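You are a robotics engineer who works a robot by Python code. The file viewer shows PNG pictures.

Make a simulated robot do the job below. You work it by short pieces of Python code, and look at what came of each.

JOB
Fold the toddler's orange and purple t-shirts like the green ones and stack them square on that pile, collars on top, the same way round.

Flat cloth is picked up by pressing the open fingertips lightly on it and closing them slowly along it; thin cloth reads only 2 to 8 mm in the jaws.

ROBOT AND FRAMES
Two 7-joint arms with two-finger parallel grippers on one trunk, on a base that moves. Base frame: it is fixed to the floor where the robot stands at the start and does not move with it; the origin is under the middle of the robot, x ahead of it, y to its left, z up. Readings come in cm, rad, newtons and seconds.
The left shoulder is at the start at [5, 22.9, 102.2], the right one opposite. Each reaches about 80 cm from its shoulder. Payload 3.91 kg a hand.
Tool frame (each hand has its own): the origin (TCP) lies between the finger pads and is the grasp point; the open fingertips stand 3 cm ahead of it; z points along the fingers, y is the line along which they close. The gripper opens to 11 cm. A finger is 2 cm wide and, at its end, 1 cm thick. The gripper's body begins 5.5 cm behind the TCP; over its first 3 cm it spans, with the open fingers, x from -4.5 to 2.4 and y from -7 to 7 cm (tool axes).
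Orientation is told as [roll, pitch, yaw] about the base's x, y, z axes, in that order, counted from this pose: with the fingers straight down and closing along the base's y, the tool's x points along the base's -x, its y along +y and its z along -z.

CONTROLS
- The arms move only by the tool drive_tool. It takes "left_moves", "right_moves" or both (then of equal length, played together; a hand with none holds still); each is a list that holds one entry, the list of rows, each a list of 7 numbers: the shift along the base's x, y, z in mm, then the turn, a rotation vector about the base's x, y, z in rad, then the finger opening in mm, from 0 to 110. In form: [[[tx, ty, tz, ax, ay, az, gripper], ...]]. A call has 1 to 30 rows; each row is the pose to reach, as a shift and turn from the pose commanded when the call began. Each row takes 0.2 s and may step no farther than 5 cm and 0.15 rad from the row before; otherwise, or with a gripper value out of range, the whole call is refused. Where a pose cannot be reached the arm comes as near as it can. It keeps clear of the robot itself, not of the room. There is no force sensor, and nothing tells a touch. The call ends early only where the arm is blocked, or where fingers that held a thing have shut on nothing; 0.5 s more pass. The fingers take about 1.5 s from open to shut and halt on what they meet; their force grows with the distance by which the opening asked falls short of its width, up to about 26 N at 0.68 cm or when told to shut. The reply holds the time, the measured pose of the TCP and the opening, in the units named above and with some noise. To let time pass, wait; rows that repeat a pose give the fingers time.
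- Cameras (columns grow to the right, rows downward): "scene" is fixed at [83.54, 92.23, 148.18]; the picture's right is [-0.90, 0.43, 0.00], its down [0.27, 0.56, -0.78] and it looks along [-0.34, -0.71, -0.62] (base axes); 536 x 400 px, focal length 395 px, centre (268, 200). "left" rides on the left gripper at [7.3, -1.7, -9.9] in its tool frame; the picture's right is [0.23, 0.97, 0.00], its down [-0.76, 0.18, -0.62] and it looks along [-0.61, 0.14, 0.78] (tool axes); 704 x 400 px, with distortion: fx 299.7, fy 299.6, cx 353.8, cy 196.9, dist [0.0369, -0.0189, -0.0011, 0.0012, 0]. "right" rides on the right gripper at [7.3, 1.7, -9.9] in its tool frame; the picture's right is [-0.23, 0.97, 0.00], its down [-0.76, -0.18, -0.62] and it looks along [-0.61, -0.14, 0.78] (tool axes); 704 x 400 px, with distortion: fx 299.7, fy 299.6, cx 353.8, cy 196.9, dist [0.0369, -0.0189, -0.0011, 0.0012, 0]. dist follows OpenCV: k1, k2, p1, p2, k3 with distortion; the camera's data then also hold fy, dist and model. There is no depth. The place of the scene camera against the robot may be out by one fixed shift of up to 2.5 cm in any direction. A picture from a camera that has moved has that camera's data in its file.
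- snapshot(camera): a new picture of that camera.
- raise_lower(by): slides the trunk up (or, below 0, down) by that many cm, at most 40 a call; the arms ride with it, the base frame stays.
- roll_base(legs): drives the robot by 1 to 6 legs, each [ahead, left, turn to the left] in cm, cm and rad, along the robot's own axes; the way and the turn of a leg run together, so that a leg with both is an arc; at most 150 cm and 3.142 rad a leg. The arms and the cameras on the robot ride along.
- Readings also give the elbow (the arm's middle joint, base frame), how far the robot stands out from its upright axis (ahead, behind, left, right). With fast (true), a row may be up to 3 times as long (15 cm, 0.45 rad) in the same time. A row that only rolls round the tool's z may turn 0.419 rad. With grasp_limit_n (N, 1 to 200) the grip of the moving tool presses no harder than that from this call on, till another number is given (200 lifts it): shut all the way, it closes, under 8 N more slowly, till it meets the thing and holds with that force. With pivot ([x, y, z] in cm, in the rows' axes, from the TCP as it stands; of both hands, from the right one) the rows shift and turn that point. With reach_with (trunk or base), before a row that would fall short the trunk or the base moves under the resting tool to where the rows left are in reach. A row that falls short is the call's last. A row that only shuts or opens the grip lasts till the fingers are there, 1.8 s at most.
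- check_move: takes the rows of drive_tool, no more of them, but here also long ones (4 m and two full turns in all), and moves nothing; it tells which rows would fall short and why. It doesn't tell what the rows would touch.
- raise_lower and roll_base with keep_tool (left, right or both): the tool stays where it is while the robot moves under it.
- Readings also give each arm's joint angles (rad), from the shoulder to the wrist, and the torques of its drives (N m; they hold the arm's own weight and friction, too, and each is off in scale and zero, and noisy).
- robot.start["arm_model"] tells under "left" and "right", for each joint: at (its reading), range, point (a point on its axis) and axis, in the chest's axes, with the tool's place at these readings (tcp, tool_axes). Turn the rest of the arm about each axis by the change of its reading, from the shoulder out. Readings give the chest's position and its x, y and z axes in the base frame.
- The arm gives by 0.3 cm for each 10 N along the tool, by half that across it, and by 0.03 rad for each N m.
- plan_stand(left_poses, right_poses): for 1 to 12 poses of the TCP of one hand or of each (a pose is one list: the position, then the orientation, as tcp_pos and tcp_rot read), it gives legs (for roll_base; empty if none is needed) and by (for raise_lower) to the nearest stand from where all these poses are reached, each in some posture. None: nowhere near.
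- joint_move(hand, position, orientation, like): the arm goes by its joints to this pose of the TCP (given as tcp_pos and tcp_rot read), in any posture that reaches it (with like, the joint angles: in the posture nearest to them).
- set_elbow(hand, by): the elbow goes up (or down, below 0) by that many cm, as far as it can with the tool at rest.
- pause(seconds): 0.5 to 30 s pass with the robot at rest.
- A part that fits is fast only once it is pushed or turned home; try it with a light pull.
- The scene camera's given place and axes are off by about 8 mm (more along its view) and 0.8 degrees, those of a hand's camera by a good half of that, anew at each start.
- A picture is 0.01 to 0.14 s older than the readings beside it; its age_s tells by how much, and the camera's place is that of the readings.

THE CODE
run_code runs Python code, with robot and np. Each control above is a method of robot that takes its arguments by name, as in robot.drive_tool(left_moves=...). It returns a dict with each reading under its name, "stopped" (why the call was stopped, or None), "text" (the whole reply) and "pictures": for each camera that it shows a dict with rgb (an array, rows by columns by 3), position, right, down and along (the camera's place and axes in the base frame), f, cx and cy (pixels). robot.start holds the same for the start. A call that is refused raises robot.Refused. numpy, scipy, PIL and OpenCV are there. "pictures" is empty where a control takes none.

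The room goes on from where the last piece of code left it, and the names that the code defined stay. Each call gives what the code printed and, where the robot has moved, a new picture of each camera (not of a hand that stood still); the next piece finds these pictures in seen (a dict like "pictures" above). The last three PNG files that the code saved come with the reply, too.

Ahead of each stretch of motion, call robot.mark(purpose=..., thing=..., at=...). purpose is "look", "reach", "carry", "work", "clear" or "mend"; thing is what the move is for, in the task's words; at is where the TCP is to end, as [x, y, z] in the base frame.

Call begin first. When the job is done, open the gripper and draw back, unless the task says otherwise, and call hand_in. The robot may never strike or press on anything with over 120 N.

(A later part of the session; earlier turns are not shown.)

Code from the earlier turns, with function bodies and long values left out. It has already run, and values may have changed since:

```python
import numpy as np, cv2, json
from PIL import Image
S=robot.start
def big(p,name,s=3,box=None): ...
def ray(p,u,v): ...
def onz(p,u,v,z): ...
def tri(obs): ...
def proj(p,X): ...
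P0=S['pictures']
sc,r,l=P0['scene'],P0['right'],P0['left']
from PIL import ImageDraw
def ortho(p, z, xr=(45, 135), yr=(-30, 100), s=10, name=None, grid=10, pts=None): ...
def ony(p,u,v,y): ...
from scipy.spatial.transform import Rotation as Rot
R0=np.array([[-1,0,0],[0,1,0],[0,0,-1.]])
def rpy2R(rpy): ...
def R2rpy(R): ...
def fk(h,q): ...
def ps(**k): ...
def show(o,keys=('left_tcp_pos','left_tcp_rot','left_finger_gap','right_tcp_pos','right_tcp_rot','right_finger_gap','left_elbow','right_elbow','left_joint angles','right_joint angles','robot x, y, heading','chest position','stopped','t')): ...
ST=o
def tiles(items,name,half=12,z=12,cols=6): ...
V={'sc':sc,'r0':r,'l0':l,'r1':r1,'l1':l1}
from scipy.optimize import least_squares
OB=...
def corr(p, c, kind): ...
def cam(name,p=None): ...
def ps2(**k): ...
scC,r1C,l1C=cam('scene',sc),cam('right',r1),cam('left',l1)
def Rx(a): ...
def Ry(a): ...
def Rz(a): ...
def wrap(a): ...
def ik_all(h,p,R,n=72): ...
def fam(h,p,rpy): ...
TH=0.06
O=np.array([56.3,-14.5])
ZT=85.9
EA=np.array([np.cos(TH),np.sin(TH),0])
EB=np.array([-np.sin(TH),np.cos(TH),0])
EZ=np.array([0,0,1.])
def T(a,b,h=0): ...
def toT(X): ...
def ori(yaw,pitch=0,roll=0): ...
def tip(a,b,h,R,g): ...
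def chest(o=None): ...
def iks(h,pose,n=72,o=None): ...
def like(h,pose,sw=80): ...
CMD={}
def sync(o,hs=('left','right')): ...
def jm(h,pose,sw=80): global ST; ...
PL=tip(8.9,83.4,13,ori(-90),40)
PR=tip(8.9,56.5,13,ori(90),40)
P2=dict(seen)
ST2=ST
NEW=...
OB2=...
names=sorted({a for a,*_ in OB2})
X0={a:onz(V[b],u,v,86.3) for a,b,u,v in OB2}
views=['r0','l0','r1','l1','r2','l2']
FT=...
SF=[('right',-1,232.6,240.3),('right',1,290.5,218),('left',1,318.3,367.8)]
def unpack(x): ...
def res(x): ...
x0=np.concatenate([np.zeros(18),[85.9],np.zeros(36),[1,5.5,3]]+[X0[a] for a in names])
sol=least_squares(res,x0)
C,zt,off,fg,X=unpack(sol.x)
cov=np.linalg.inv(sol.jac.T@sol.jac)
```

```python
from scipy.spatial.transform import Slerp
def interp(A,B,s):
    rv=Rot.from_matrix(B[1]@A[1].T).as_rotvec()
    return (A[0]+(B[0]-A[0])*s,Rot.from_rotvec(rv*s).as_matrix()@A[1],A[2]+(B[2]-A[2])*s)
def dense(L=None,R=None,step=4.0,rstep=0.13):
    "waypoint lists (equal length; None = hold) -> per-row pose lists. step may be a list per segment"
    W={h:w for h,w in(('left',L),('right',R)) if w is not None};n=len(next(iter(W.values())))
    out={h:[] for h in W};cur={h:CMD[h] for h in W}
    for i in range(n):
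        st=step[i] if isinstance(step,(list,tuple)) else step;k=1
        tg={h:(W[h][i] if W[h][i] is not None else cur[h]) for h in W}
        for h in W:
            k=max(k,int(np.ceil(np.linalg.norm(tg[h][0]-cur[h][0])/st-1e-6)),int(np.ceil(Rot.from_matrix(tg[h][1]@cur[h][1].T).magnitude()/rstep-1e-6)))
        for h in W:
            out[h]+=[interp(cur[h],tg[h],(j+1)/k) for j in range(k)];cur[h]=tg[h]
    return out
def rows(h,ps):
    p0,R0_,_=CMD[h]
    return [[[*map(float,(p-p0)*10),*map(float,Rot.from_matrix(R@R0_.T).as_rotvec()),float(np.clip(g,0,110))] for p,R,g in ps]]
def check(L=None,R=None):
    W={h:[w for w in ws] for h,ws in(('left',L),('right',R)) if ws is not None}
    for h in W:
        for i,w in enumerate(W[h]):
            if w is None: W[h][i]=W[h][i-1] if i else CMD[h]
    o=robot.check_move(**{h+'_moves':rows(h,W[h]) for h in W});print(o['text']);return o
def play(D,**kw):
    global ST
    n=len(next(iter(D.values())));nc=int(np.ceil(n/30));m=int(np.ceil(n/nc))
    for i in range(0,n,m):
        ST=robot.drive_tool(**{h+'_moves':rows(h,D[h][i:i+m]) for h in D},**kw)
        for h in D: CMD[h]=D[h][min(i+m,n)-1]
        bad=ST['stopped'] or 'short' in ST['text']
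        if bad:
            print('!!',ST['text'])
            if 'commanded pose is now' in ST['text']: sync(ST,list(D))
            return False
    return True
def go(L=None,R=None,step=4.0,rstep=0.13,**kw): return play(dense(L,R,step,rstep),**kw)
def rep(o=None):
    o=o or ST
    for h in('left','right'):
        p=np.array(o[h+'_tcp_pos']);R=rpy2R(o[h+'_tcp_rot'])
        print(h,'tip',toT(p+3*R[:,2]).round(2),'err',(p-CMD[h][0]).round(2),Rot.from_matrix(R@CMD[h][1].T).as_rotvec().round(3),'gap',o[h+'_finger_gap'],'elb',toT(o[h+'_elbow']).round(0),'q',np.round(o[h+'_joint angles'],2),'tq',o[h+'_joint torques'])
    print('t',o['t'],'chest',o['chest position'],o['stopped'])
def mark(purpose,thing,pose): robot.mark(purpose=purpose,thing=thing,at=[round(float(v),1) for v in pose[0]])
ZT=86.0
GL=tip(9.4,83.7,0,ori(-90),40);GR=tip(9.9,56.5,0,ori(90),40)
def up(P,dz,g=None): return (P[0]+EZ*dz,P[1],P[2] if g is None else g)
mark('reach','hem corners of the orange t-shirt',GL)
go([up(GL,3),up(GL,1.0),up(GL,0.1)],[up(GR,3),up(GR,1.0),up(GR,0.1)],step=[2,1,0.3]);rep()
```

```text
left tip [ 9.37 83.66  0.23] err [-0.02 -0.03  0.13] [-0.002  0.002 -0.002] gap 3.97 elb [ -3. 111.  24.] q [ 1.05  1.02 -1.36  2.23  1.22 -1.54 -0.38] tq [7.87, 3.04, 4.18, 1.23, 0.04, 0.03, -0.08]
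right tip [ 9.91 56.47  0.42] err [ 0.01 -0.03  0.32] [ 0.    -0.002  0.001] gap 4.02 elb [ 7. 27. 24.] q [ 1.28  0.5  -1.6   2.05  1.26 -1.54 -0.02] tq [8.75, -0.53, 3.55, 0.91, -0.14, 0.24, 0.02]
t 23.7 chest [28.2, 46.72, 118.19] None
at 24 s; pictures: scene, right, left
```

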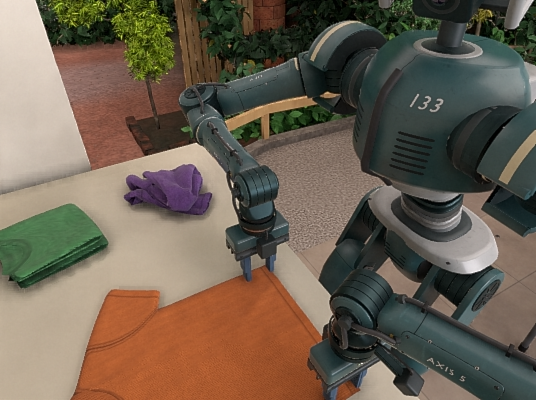

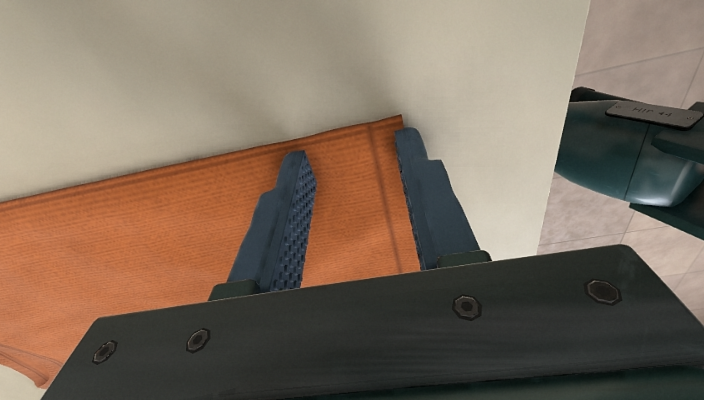

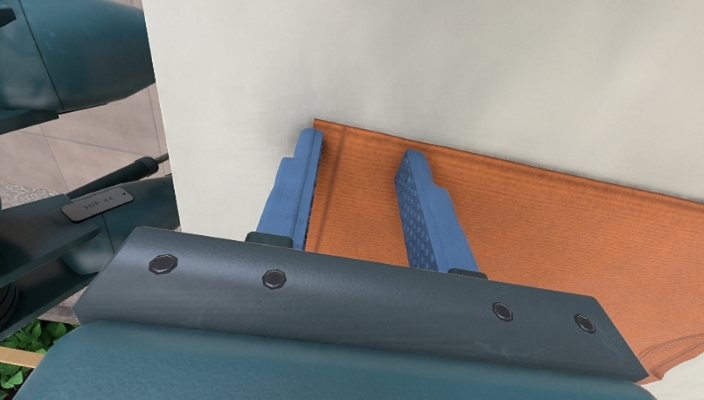

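```python
def pinch(hs,dz=None,shift=None,gs=5):
    "close slowly where the hands stand; shift: dict hand-> vector run during the closing"
    g0=max(CMD[h][2] for h in hs);n=int(np.ceil((g0-12)/gs));D={}
    for h in hs:
        p,R,g=CMD[h];sv=np.zeros(3) if not shift or h not in shift else shift[h];z=EZ*(dz or {}).get(h,0)
        D[h]=[(p+z+sv*((g-12)/g)*(i+1)/n,R,g+(12-g)*(i+1)/n) for i in range(n)]+[(p+z+sv,R,0)]*3
    return play(D)
pinch(['left','right'],dz={'right':0.15});rep()
mark('work','turn the orange t-shirt over',up(GL,8))
go([up(CMD['left'],8)],[up(CMD['right'],8)],step=2);rep()
```

```text
left tip [ 9.38 83.69  0.23] err [-0.02 -0.    0.13] [-0.003 -0.003  0.001] gap 0.46 elb [ -3. 111.  24.] q [ 1.05  1.03 -1.36  2.24  1.21 -1.54 -0.37] tq [7.3, 3.5, 3.99, 1.35, 0.1, -0.18, -0.08]
right tip [ 9.91 56.54  0.44] err [0.01 0.02 0.19] [ 0.007 -0.002 -0.003] gap 0.35 elb [ 7. 27. 24.] q [ 1.28  0.5  -1.6   2.05  1.26 -1.53 -0.02] tq [9.6, 0.67, 3.95, 0.79, -0.19, -0.27, -0.01]
t 31.6 chest [28.22, 46.74, 118.17] None
left tip [ 9.41 83.7   8.11] err [0.01 0.01 0.01] [-0.002 -0.002  0.001] gap 0.46 elb [ -2. 111.  27.] q [ 1.22  1.04 -1.26  2.3   1.44 -1.69 -0.34] tq [8.81, 2.14, 5.05, 0.42, 0.03, -0.19, -0.03]
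right tip [ 9.82 56.51  8.26] err [-0.08 -0.01  0.01] [ 0.004 -0.002 -0.004] gap 0.35 elb [ 8. 27. 28.] q [ 1.4   0.5  -1.47  2.1   1.45 -1.66  0.02] tq [11.0, -0.31, 5.69, 0.51, 0.0, -0.11, -0.01]
t 32.8 chest [28.26, 46.74, 118.23] None
at 33 s; pictures: scene, right, left
```

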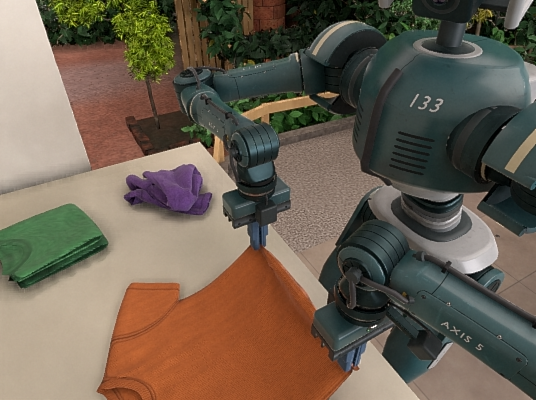

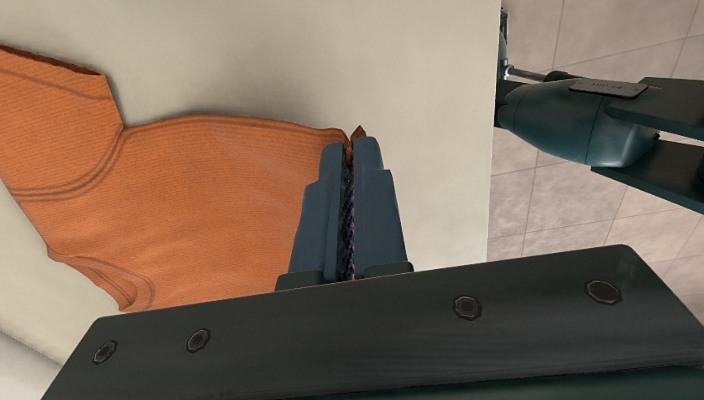

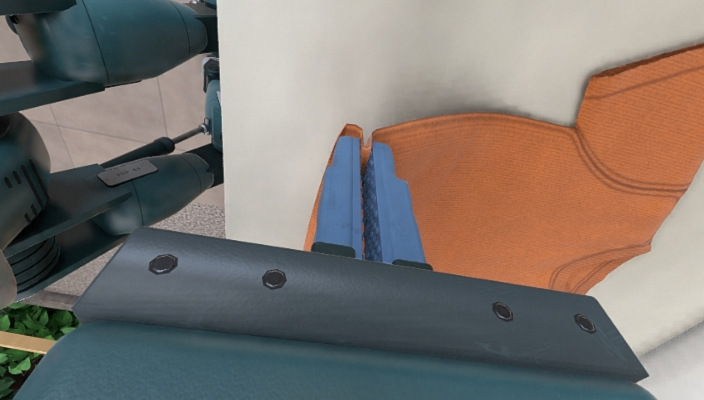

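```python
Lw=[tip(9.5,81,22,ori(-90,-8),0),tip(6,76.6,41,ori(-90,-28),0)]
Rw=[tip(10,53.8,22,ori(90,-8),0),tip(6.2,49.4,41,ori(90,-28),0)]
o=check(Lw+[tip(25,76.6,22,ori(-90,-24),0),tip(42,76.6,1,ori(-90,-22),0)],Rw+[tip(25,49.4,22,ori(90,-24),0),tip(42,49.4,1,ori(90,-22),0)])
```

```text
every row is in reach
at 37 s; pictures: scene
```

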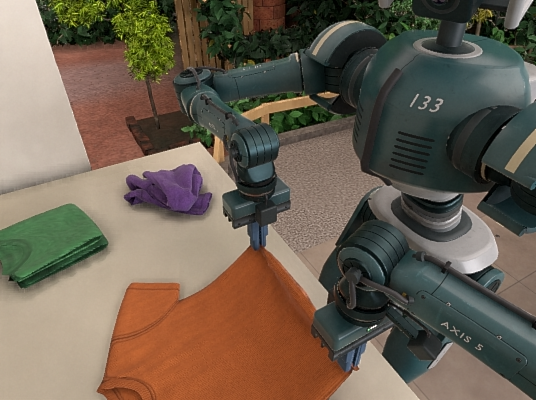

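```python
mark('work','turn the orange t-shirt over',Lw[-1])
go(Lw,Rw,step=2.5);rep()
```

```text
left tip [ 5.96 76.58 41.  ] err [-0.04 -0.04  0.  ] [ 0.004 -0.001  0.001] gap 0.43 elb [ -4. 105.  51.] q [ 2.46  0.74 -1.35  2.13  2.09 -1.82 -0.08] tq [6.1, -2.16, 3.32, -4.62, -0.49, -0.04, -0.03]
right tip [ 6.21 49.39 41.03] err [ 0.01 -0.01  0.03] [ 0.    -0.001 -0.001] gap 0.35 elb [-4. 21. 52.] q [ 2.46  0.72 -1.36  2.11  2.08 -1.8  -0.1 ] tq [6.26, -2.23, 2.9, -3.94, -0.64, -0.02, 0.03]
t 40.3 chest [28.27, 46.74, 118.23] None
at 40 s; pictures: scene, right, left
```

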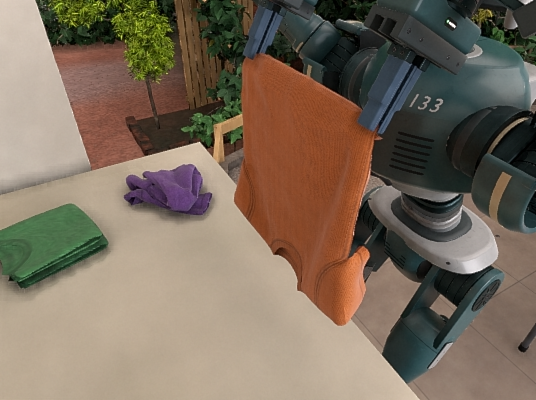

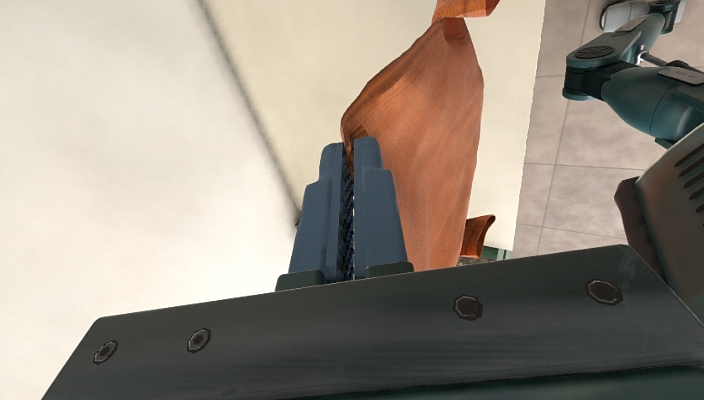

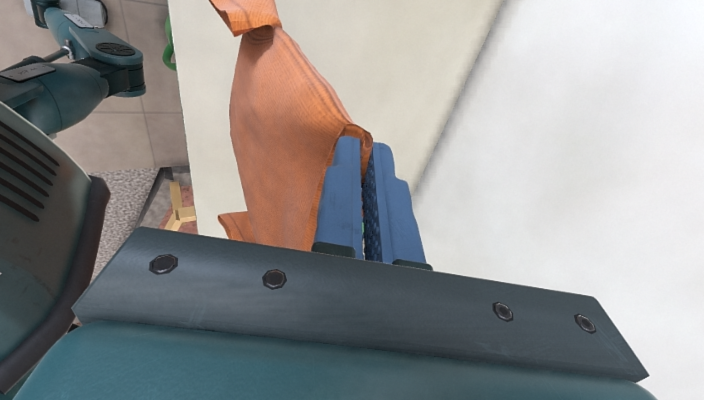

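```python
def ona(p,u,v,a):
    o,d=ray(p,u,v);t=(a-toT(o)[0])/(d@EA);return toT(o+t*d).round(1)
def onb(p,u,v,b):
    o,d=ray(p,u,v);t=(b-toT(o)[1])/(d@EB);return toT(o+t*d).round(1)
def onh(p,u,v,h): return toT(onz(p,u,v,ZT+h)).round(1)
s=cam('scene')
for u,v in((274,253),(299,290),(340,325),(235,198)): print(ona(s,u,v,6),ona(s,u,v,7))
print(onb(s,274,253,58),onb(s,299,290,68.1))
big(s,'a.png',4,(200,20,420,340))
```

```text
[ 6.  57.1  5.1] [ 7.  58.9  7.1]
[ 6.  66.4  3.8] [ 7.  67.8  5.9]
[ 6.  78.   7.9] [ 7.  79.   9.8]
[ 6.  39.3  6.7] [ 7.  41.7  8.7]
[ 6.5 58.   6.1] [ 7.2 68.1  6.3]
at 40 s; pictures: a.png
```

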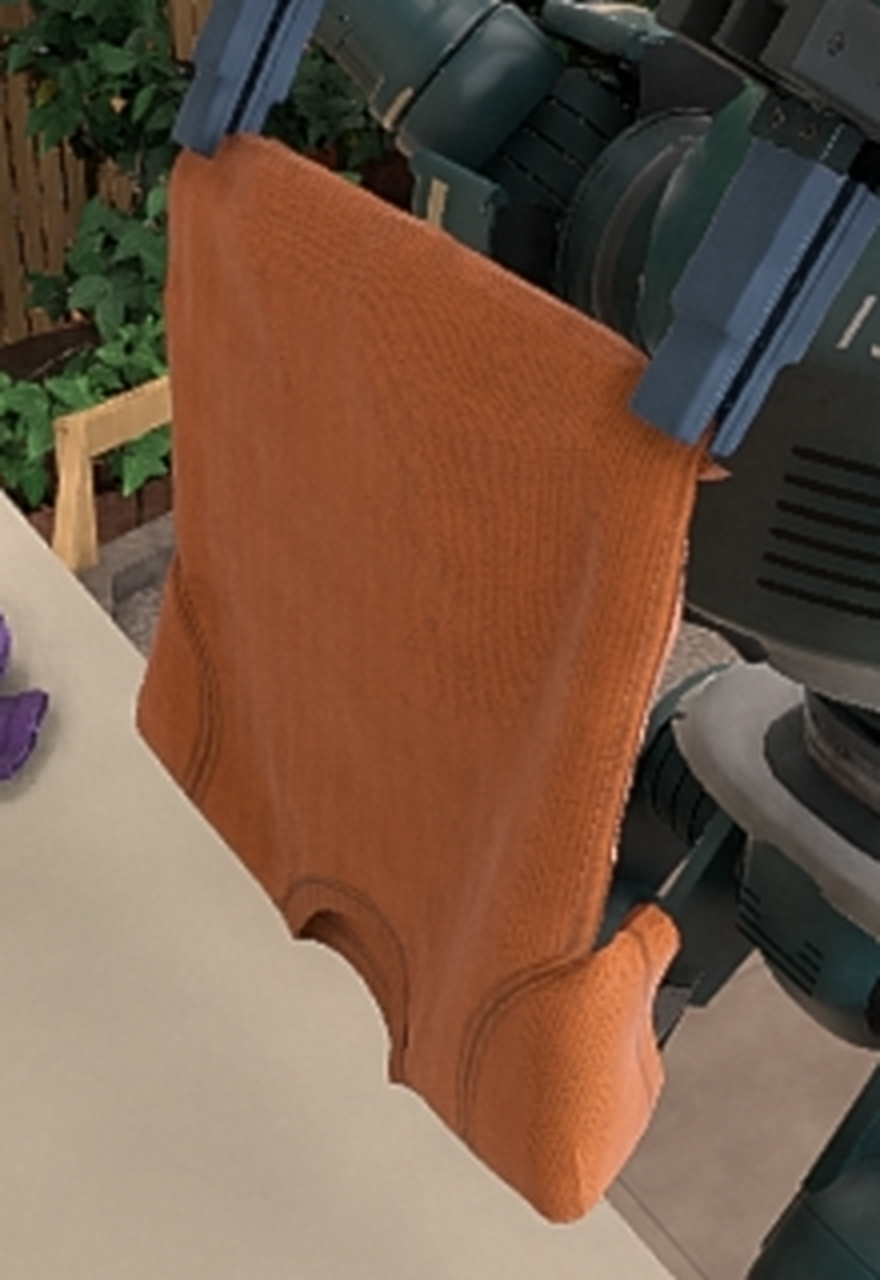

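```python
path=[(4,38.5,-27),(6,35.5,-26),(13,30,-24),(23,21,-20),(33,11,-18),(38.5,4.5,-18),(41,1.2,-18)]
Lw=[tip(a,76.6,h,ori(-90,p),0) for a,h,p in path];Rw=[tip(a+.2,49.4,h,ori(90,p),0) for a,h,p in path]
mark('work','lay the orange t-shirt face down',Lw[-1])
go(Lw,Rw,step=[2,2,2.6,2.8,2.8,2.2,1.5]);rep()
def top(names=('scene','left','right'),h=0.4,ar=(-6,62),br=(25,100),s=12,pts=None,pre='t',P=None,grid=5):
    out=[]
    for nm in names:
        p=cam(nm,None if P is None else P[nm]);A,B=np.meshgrid(np.arange(ar[1],ar[0],-1/s),np.arange(br[1],br[0],-1/s),indexing='ij')
        Xw=np.array([O[0],O[1],ZT+h])+A[...,None]*EA+B[...,None]*EB;u,v=proj(p,Xw)
        I=Image.fromarray(cv2.remap(np.ascontiguousarray(p['rgb']),u.astype(np.float32),v.astype(np.float32),cv2.INTER_CUBIC));d=ImageDraw.Draw(I,'RGBA')
        for a in np.arange(np.ceil(ar[0]/grid)*grid,ar[1]+.01,grid):
            d.line([(0,(ar[1]-a)*s),(I.width,(ar[1]-a)*s)],fill=(0,0,255,50));d.text((2,(ar[1]-a)*s),'a%g'%a,fill=(255,0,0))
        for b in np.arange(np.ceil(br[0]/grid)*grid,br[1]+.01,grid):
            d.line([((br[1]-b)*s,0),((br[1]-b)*s,I.height)],fill=(0,0,255,50));d.text(((br[1]-b)*s+2,2),'b%g'%b,fill=(255,0,0))
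        for q in (pts or []):
            x,y=(br[1]-q[1])*s,(ar[1]-q[0])*s;d.ellipse([x-3,y-3,x+3,y+3],fill=(0,255,255))
        I.save(pre+nm+'.png')
```

```text
left tip [40.98 76.53  1.23] err [-0.03 -0.08  0.03] [ 0.002 -0.004 -0.006] gap 0.46 elb [11. 94. 30.] q [ 1.49  0.34 -1.79  1.03  1.4  -1.08 -0.78] tq [16.77, 1.15, 4.75, -0.81, -0.32, 0.2, -0.04]
right tip [41.14 49.38  1.26] err [-0.07 -0.02  0.06] [-0.002 -0.002  0.   ] gap 0.35 elb [11. 33. 30.] q [ 1.5   0.29 -1.83  0.98  1.44 -1.07 -0.8 ] tq [16.31, 0.42, 4.41, -0.43, -0.29, 0.26, -0.06]
t 46.1 chest [28.23, 46.74, 118.43] None
at 46 s; pictures: scene, right, left
```

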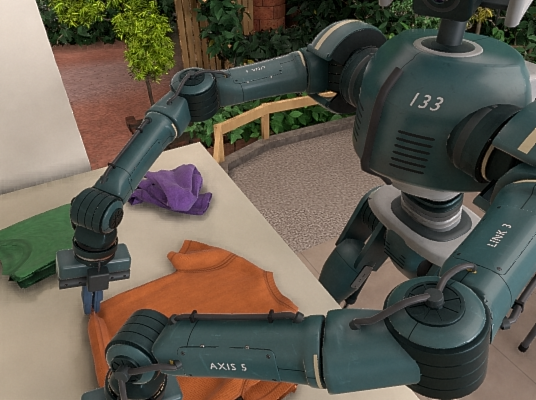

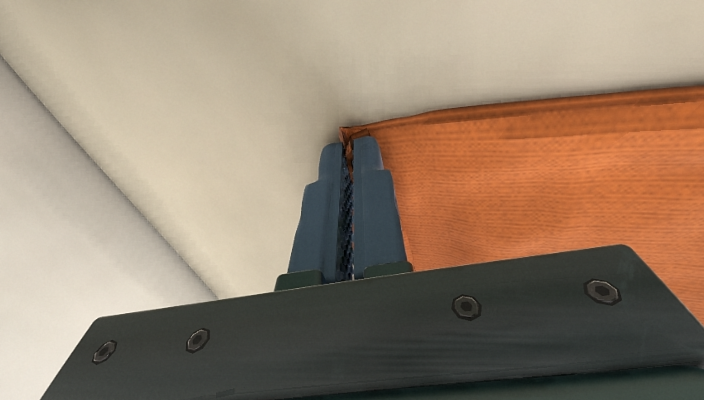

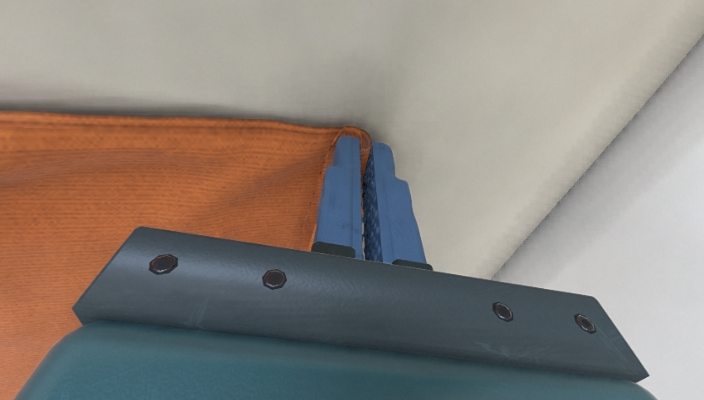

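```python
Lw=[tip(41.8,76.6,1.2,ori(-90,-19),22),tip(45,76.6,2.0,ori(-90,-27),30),tip(41,80,14,ori(-90,-25),40),tip(30,82,22,ori(-90,-5),40)]
Rw=[tip(42,49.4,1.2,ori(90,-19),22),tip(45.2,49.4,2.0,ori(90,-27),30),tip(41,49,14,ori(90,-25),40),tip(22,52,22,ori(90,0),40)]
mark('clear','orange t-shirt',Lw[-1])
go(Lw,Rw,step=[0.4,1.2,3.5,4]);rep();top()
```

```text
left tip [30.01 81.96 22.09] err [ 0.01 -0.04  0.09] [-0.  0. -0.] gap 4.02 elb [  6. 102.  40.] q [ 1.89  0.63 -1.69  1.42  1.75 -1.62 -0.77] tq [13.5, -1.01, 5.74, -1.86, -0.07, -0.04, -0.12]
right tip [21.95 51.99 22.02] err [-0.04 -0.01  0.02] [-0.003  0.002  0.004] gap 4.02 elb [ 7. 26. 41.] q [ 1.92  0.51 -1.66  1.62  1.87 -1.64 -0.47] tq [12.69, -0.64, 6.09, -1.82, 0.01, -0.1, -0.03]
t 49.3 chest [28.28, 46.72, 118.16] None
at 49 s; pictures: scene, right, left, tscene.png, tleft.png, tright.png
```

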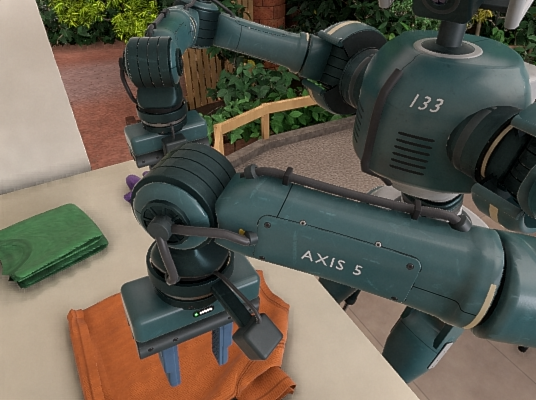

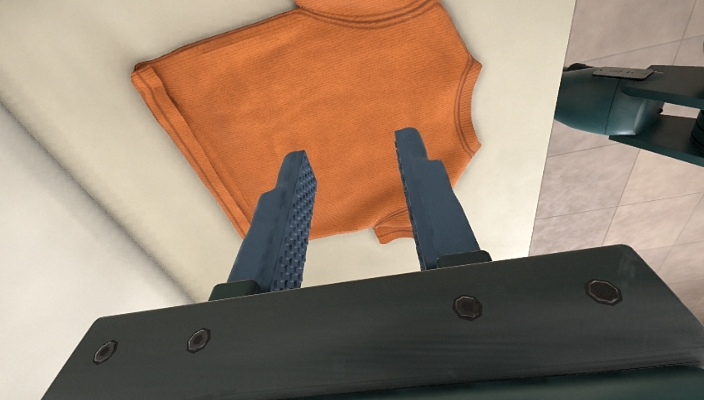

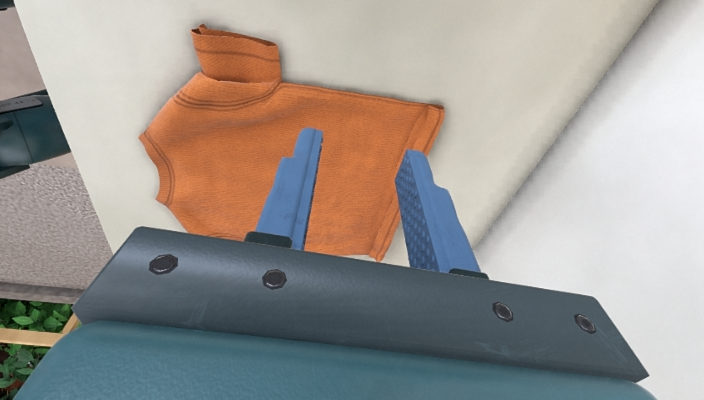

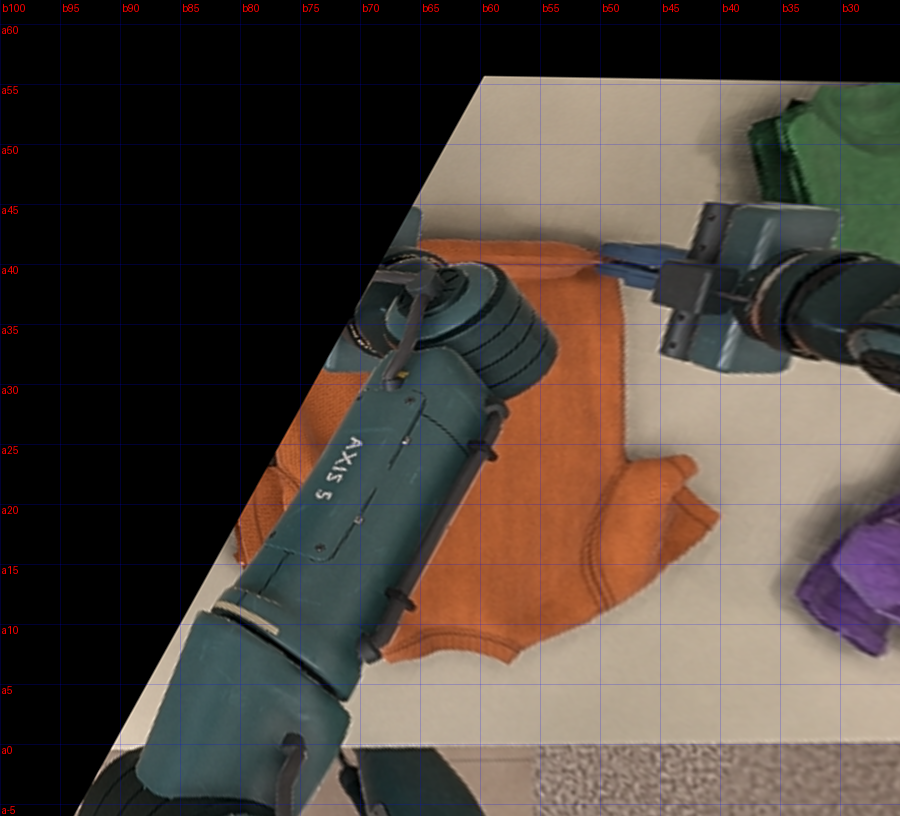

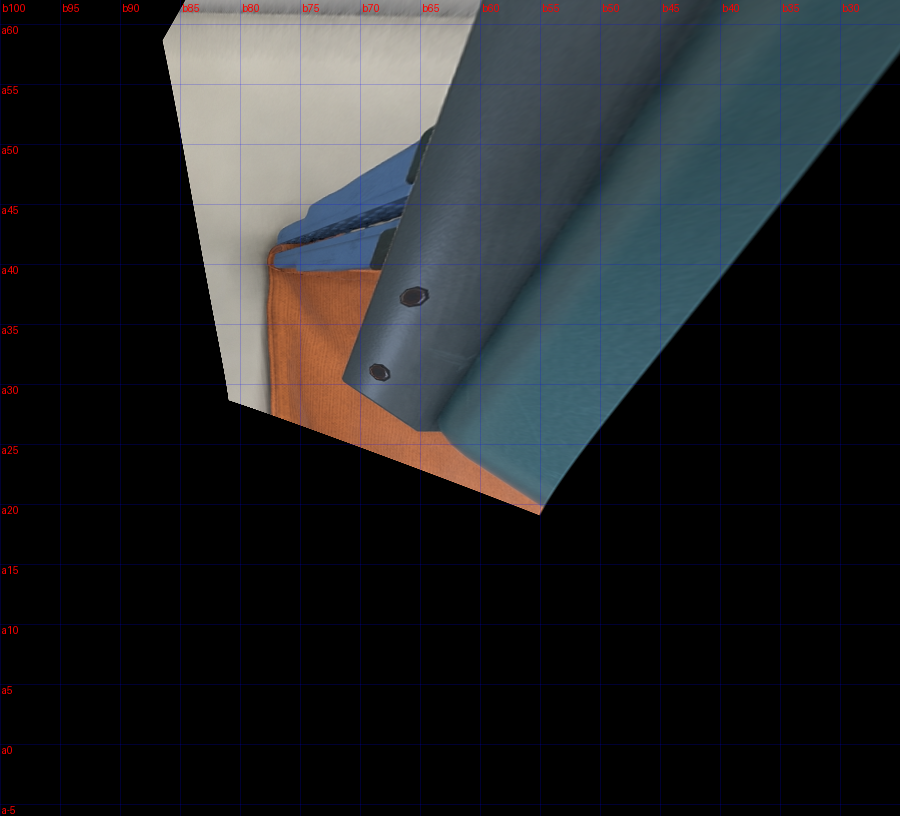

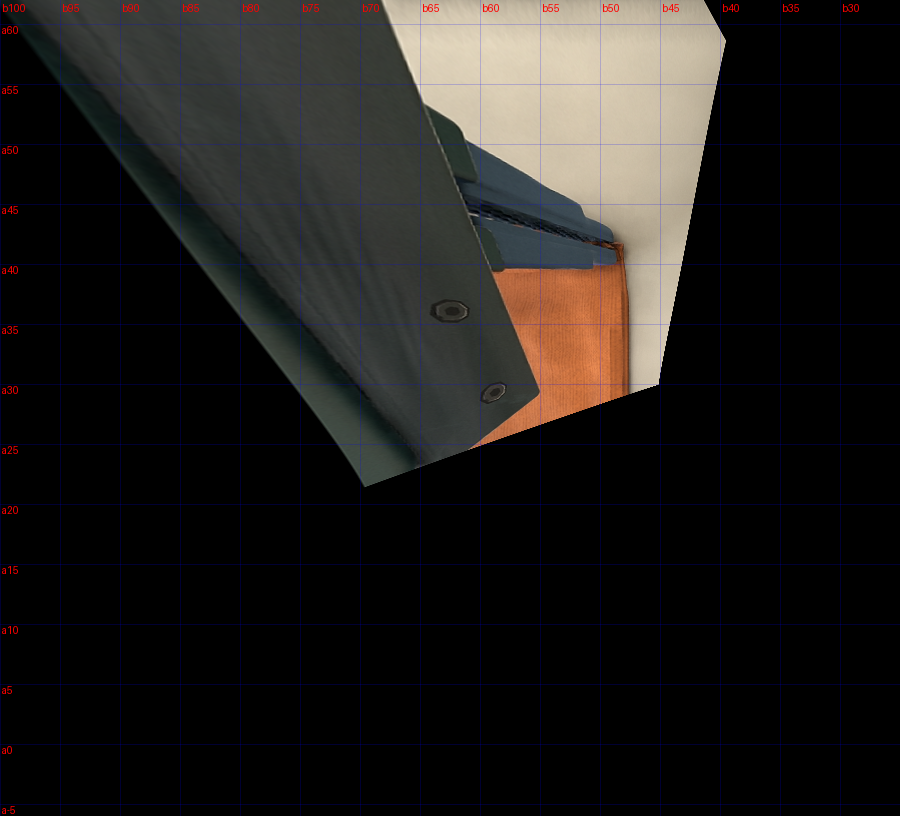

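```python
P3=dict(seen);top(('left','right'),ar=(0,52),br=(35,92),s=16)
big(seen['left'],'a.png',4,(120,0,480,280))
```

```text
at 49 s; pictures: tleft.png, tright.png, a.png
```

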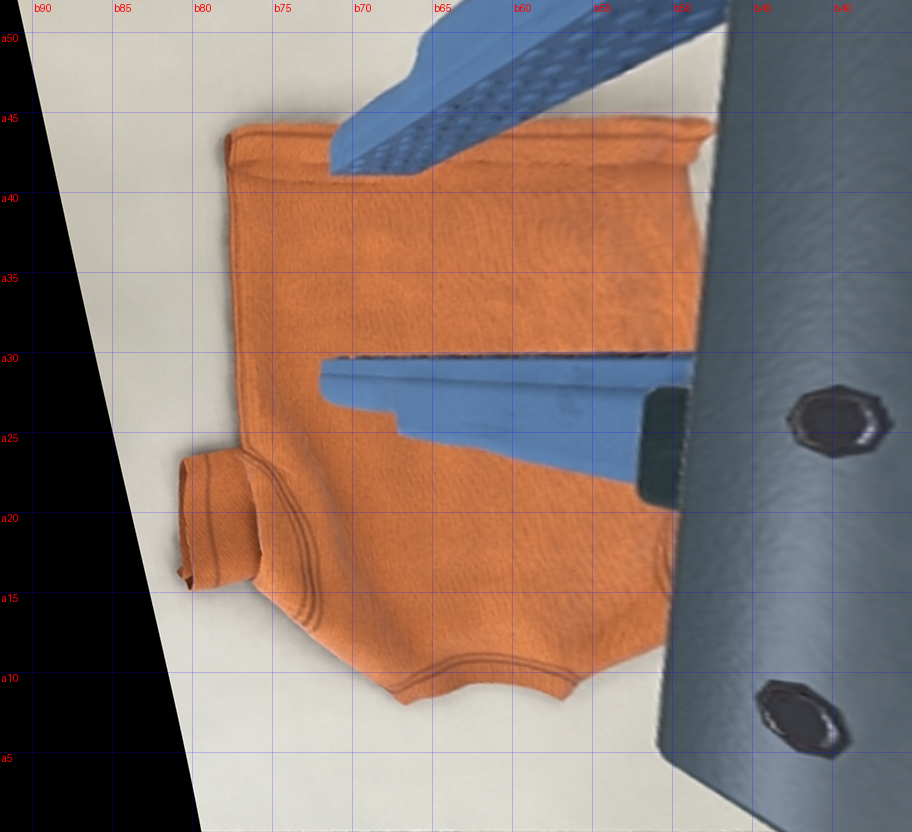

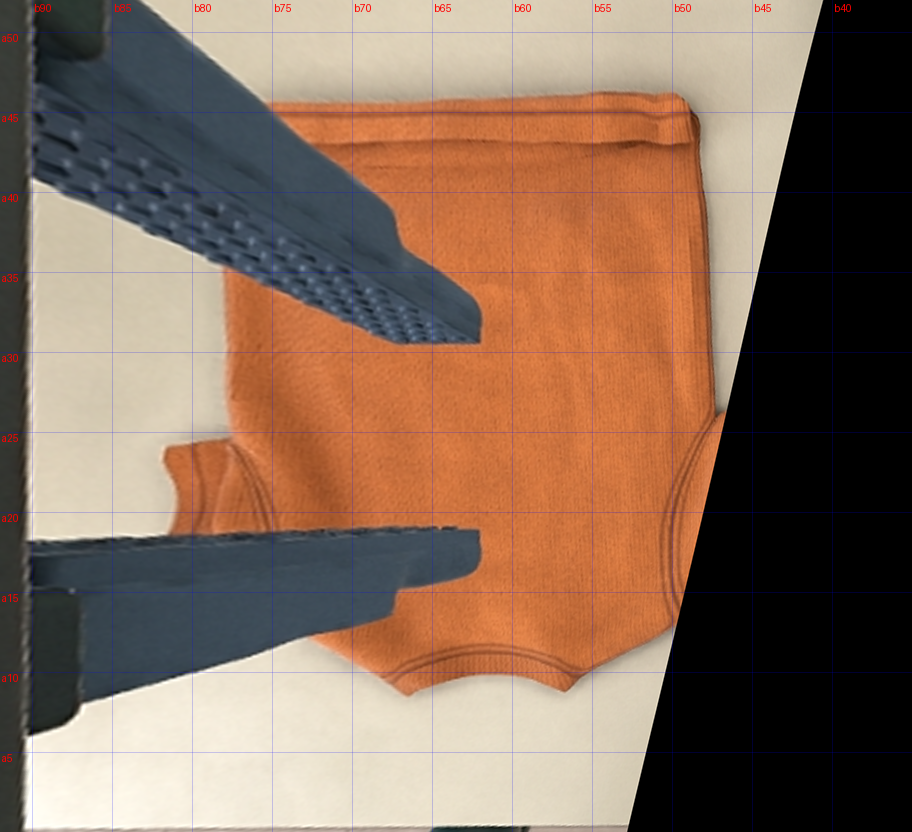

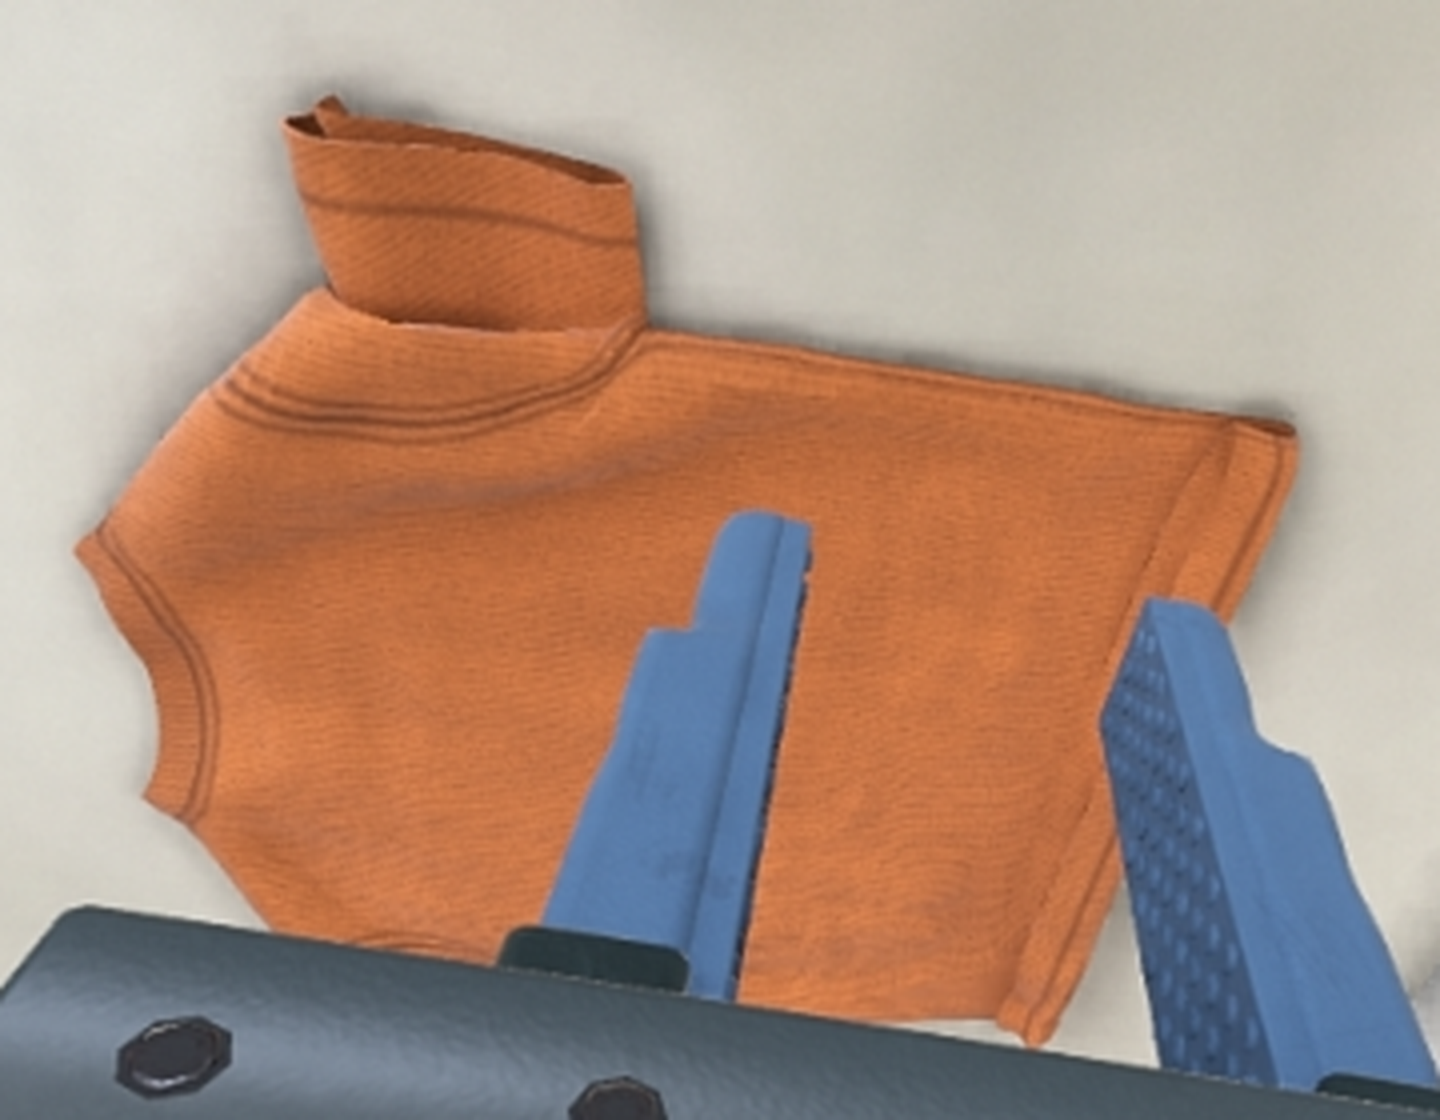

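```python
def low(a,b,h,R,g):
    "pose whose fingertip centre is over a,b and whose lowest fingertip corner is at height h"
    dz=abs(R[2,0])*0.93+abs(R[2,1])*(g/20+0.4)
    return tip(a,b,h+dz,R,g)
BL=low(40.6,71.6,0.25,ori(0,-30),80);BR=low(40.9,54.4,0.4,ori(0,-30),80)
o=check([up(BL,4),BL,low(50,71.6,.7,ori(0,-42),80)],[up(BR,4),BR,low(50,54.4,.7,ori(0,-42),80)])
```

```text
every row is in reach
at 49 s; pictures: scene
```

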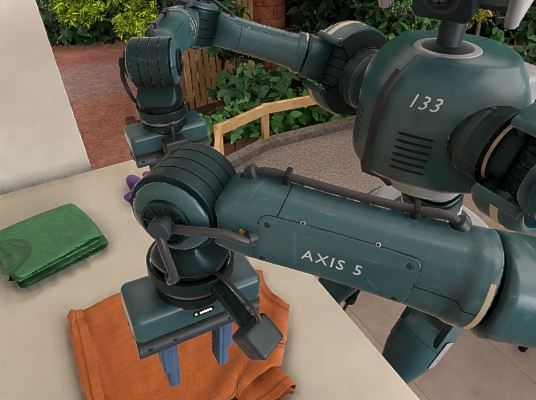

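```python
BL=low(40.6,71.6,0.15,ori(0,-30),80);BR=low(40.9,54.4,0.3,ori(0,-30),80)
mark('mend','rolled hem of the orange t-shirt',BL)
go([up(BL,4),up(BL,1),BL],[up(BR,4),up(BR,1),BR],step=[4,1.5,0.4],rstep=0.145);rep()
```

```text
left tip [40.59 71.57  0.76] err [-0.01 -0.03  0.15] [-0.002 -0.001 -0.   ] gap 7.97 elb [11. 93. 29.] q [ 1.49  0.31 -1.87  1.22  1.11 -0.97  1.15] tq [14.33, 0.54, 4.9, -0.66, -0.28, 0.25, 0.02]
right tip [40.92 54.44  1.07] err [0.01 0.03 0.3 ] [ 0.004 -0.002  0.001] gap 7.97 elb [11. 33. 30.] q [ 1.51  0.26 -1.89  1.18  1.15 -0.96  1.13] tq [12.46, 0.32, 3.84, -0.11, -0.21, -0.01, 0.0]
t 53.0 chest [28.19, 46.73, 118.22] None
at 53 s; pictures: scene, right, left
```

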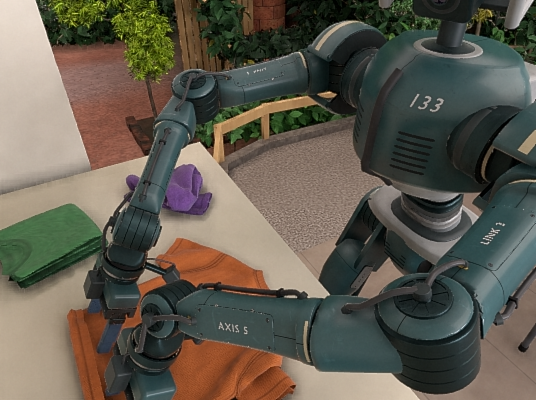

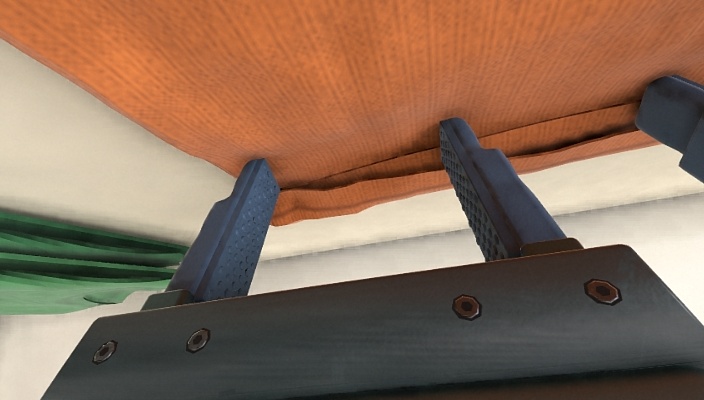

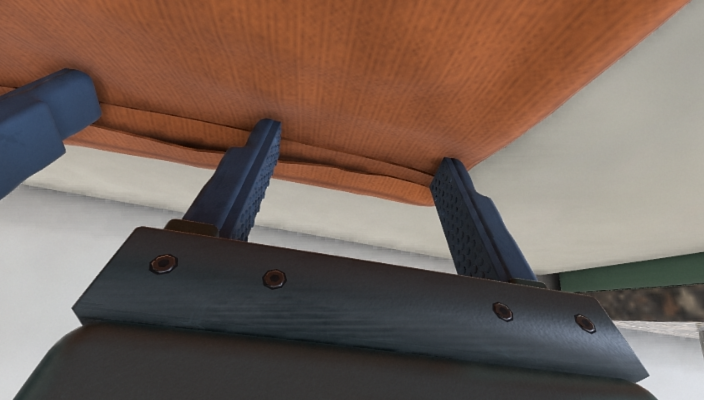

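```python
Lw=[low(40.6,71.6,0.62,ori(0,-30),80),low(46.5,71.6,0.62,ori(0,-36),80)]
Rw=[low(40.9,54.4,0.92,ori(0,-30),80),low(46.8,54.4,0.92,ori(0,-36),80)]
mark('mend','rolled hem of the orange t-shirt',Lw[-1])
go(Lw,Rw,step=[0.3,0.8]);rep()
```

```text
left tip [46.49 71.56  1.21] err [-0.   -0.04  0.05] [-0.     0.003  0.001] gap 7.97 elb [11. 90. 28.] q [ 1.46  0.2  -1.86  0.94  1.1  -0.85  1.04] tq [16.33, 0.77, 4.79, -0.96, -0.37, 0.37, -0.06]
right tip [46.77 54.36  1.43] err [-0.02 -0.03 -0.03] [-0.001  0.003 -0.002] gap 7.97 elb [11. 37. 28.] q [ 1.46  0.14 -1.88  0.88  1.15 -0.84  1.01] tq [16.31, -0.81, 4.42, -0.84, -0.36, 0.43, -0.01]
t 55.6 chest [28.28, 46.73, 118.33] None
at 56 s; pictures: scene, right, left
```

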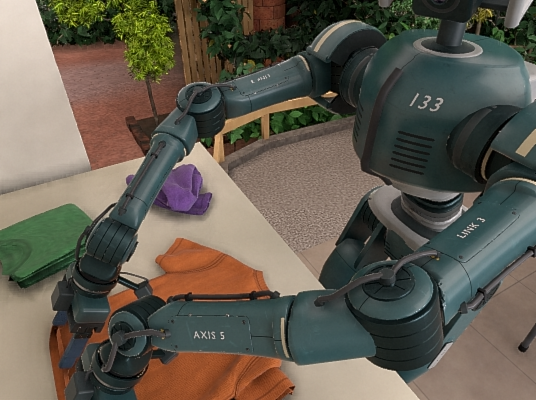

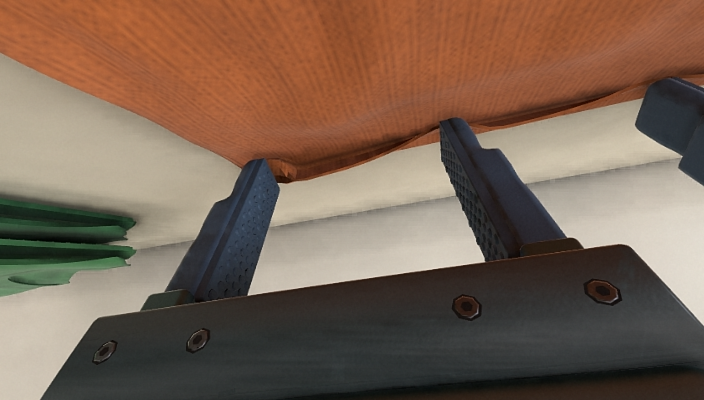

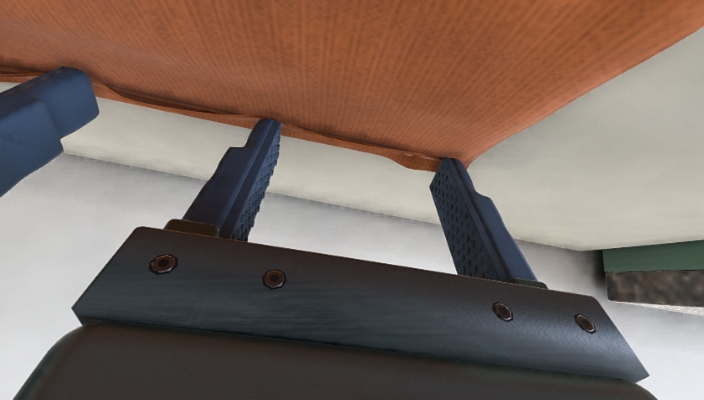

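```python
Lw=[low(49,71.6,0.7,ori(0,-40),80),low(49.5,72,4,ori(0,-40),80),tip(36,80,20,ori(0,-10),60)]
Rw=[low(49.3,54.4,1.0,ori(0,-40),80),low(49.8,54,4,ori(0,-40),80),tip(17,58,22,ori(0,5),60)]
mark('mend','rolled hem of the orange t-shirt',Lw[1])
go(Lw,Rw,step=[0.8,1.7,4]);rep()
def snaps(names=('scene','left','right')):
    return {n:robot.snapshot(camera=n)['pictures'][n] for n in names}
P4=snaps();top(P=P4,ar=(0,56),br=(35,92),s=16)
```

```text
left tip [35.96 79.91 20.04] err [-0.04 -0.08  0.04] [-0.002 -0.002  0.001] gap 5.94 elb [ 9. 98. 39.] q [ 1.82  0.49 -1.68  1.21  1.66 -1.52  0.72] tq [15.33, -0.52, 5.33, -1.68, -0.15, 0.02, -0.11]
right tip [17.03 57.95 22.01] err [ 0.03 -0.04  0.01] [-0.002 -0.     0.001] gap 5.97 elb [ 8. 30. 42.] q [ 1.89  0.38 -1.6   1.66  1.96 -1.66  1.28] tq [12.49, -0.11, 6.18, -1.57, 0.19, -0.09, -0.06]
t 59.1 chest [28.3, 46.73, 118.32] None
at 59 s; pictures: scene, right, left, tscene.png, tleft.png, tright.png
```

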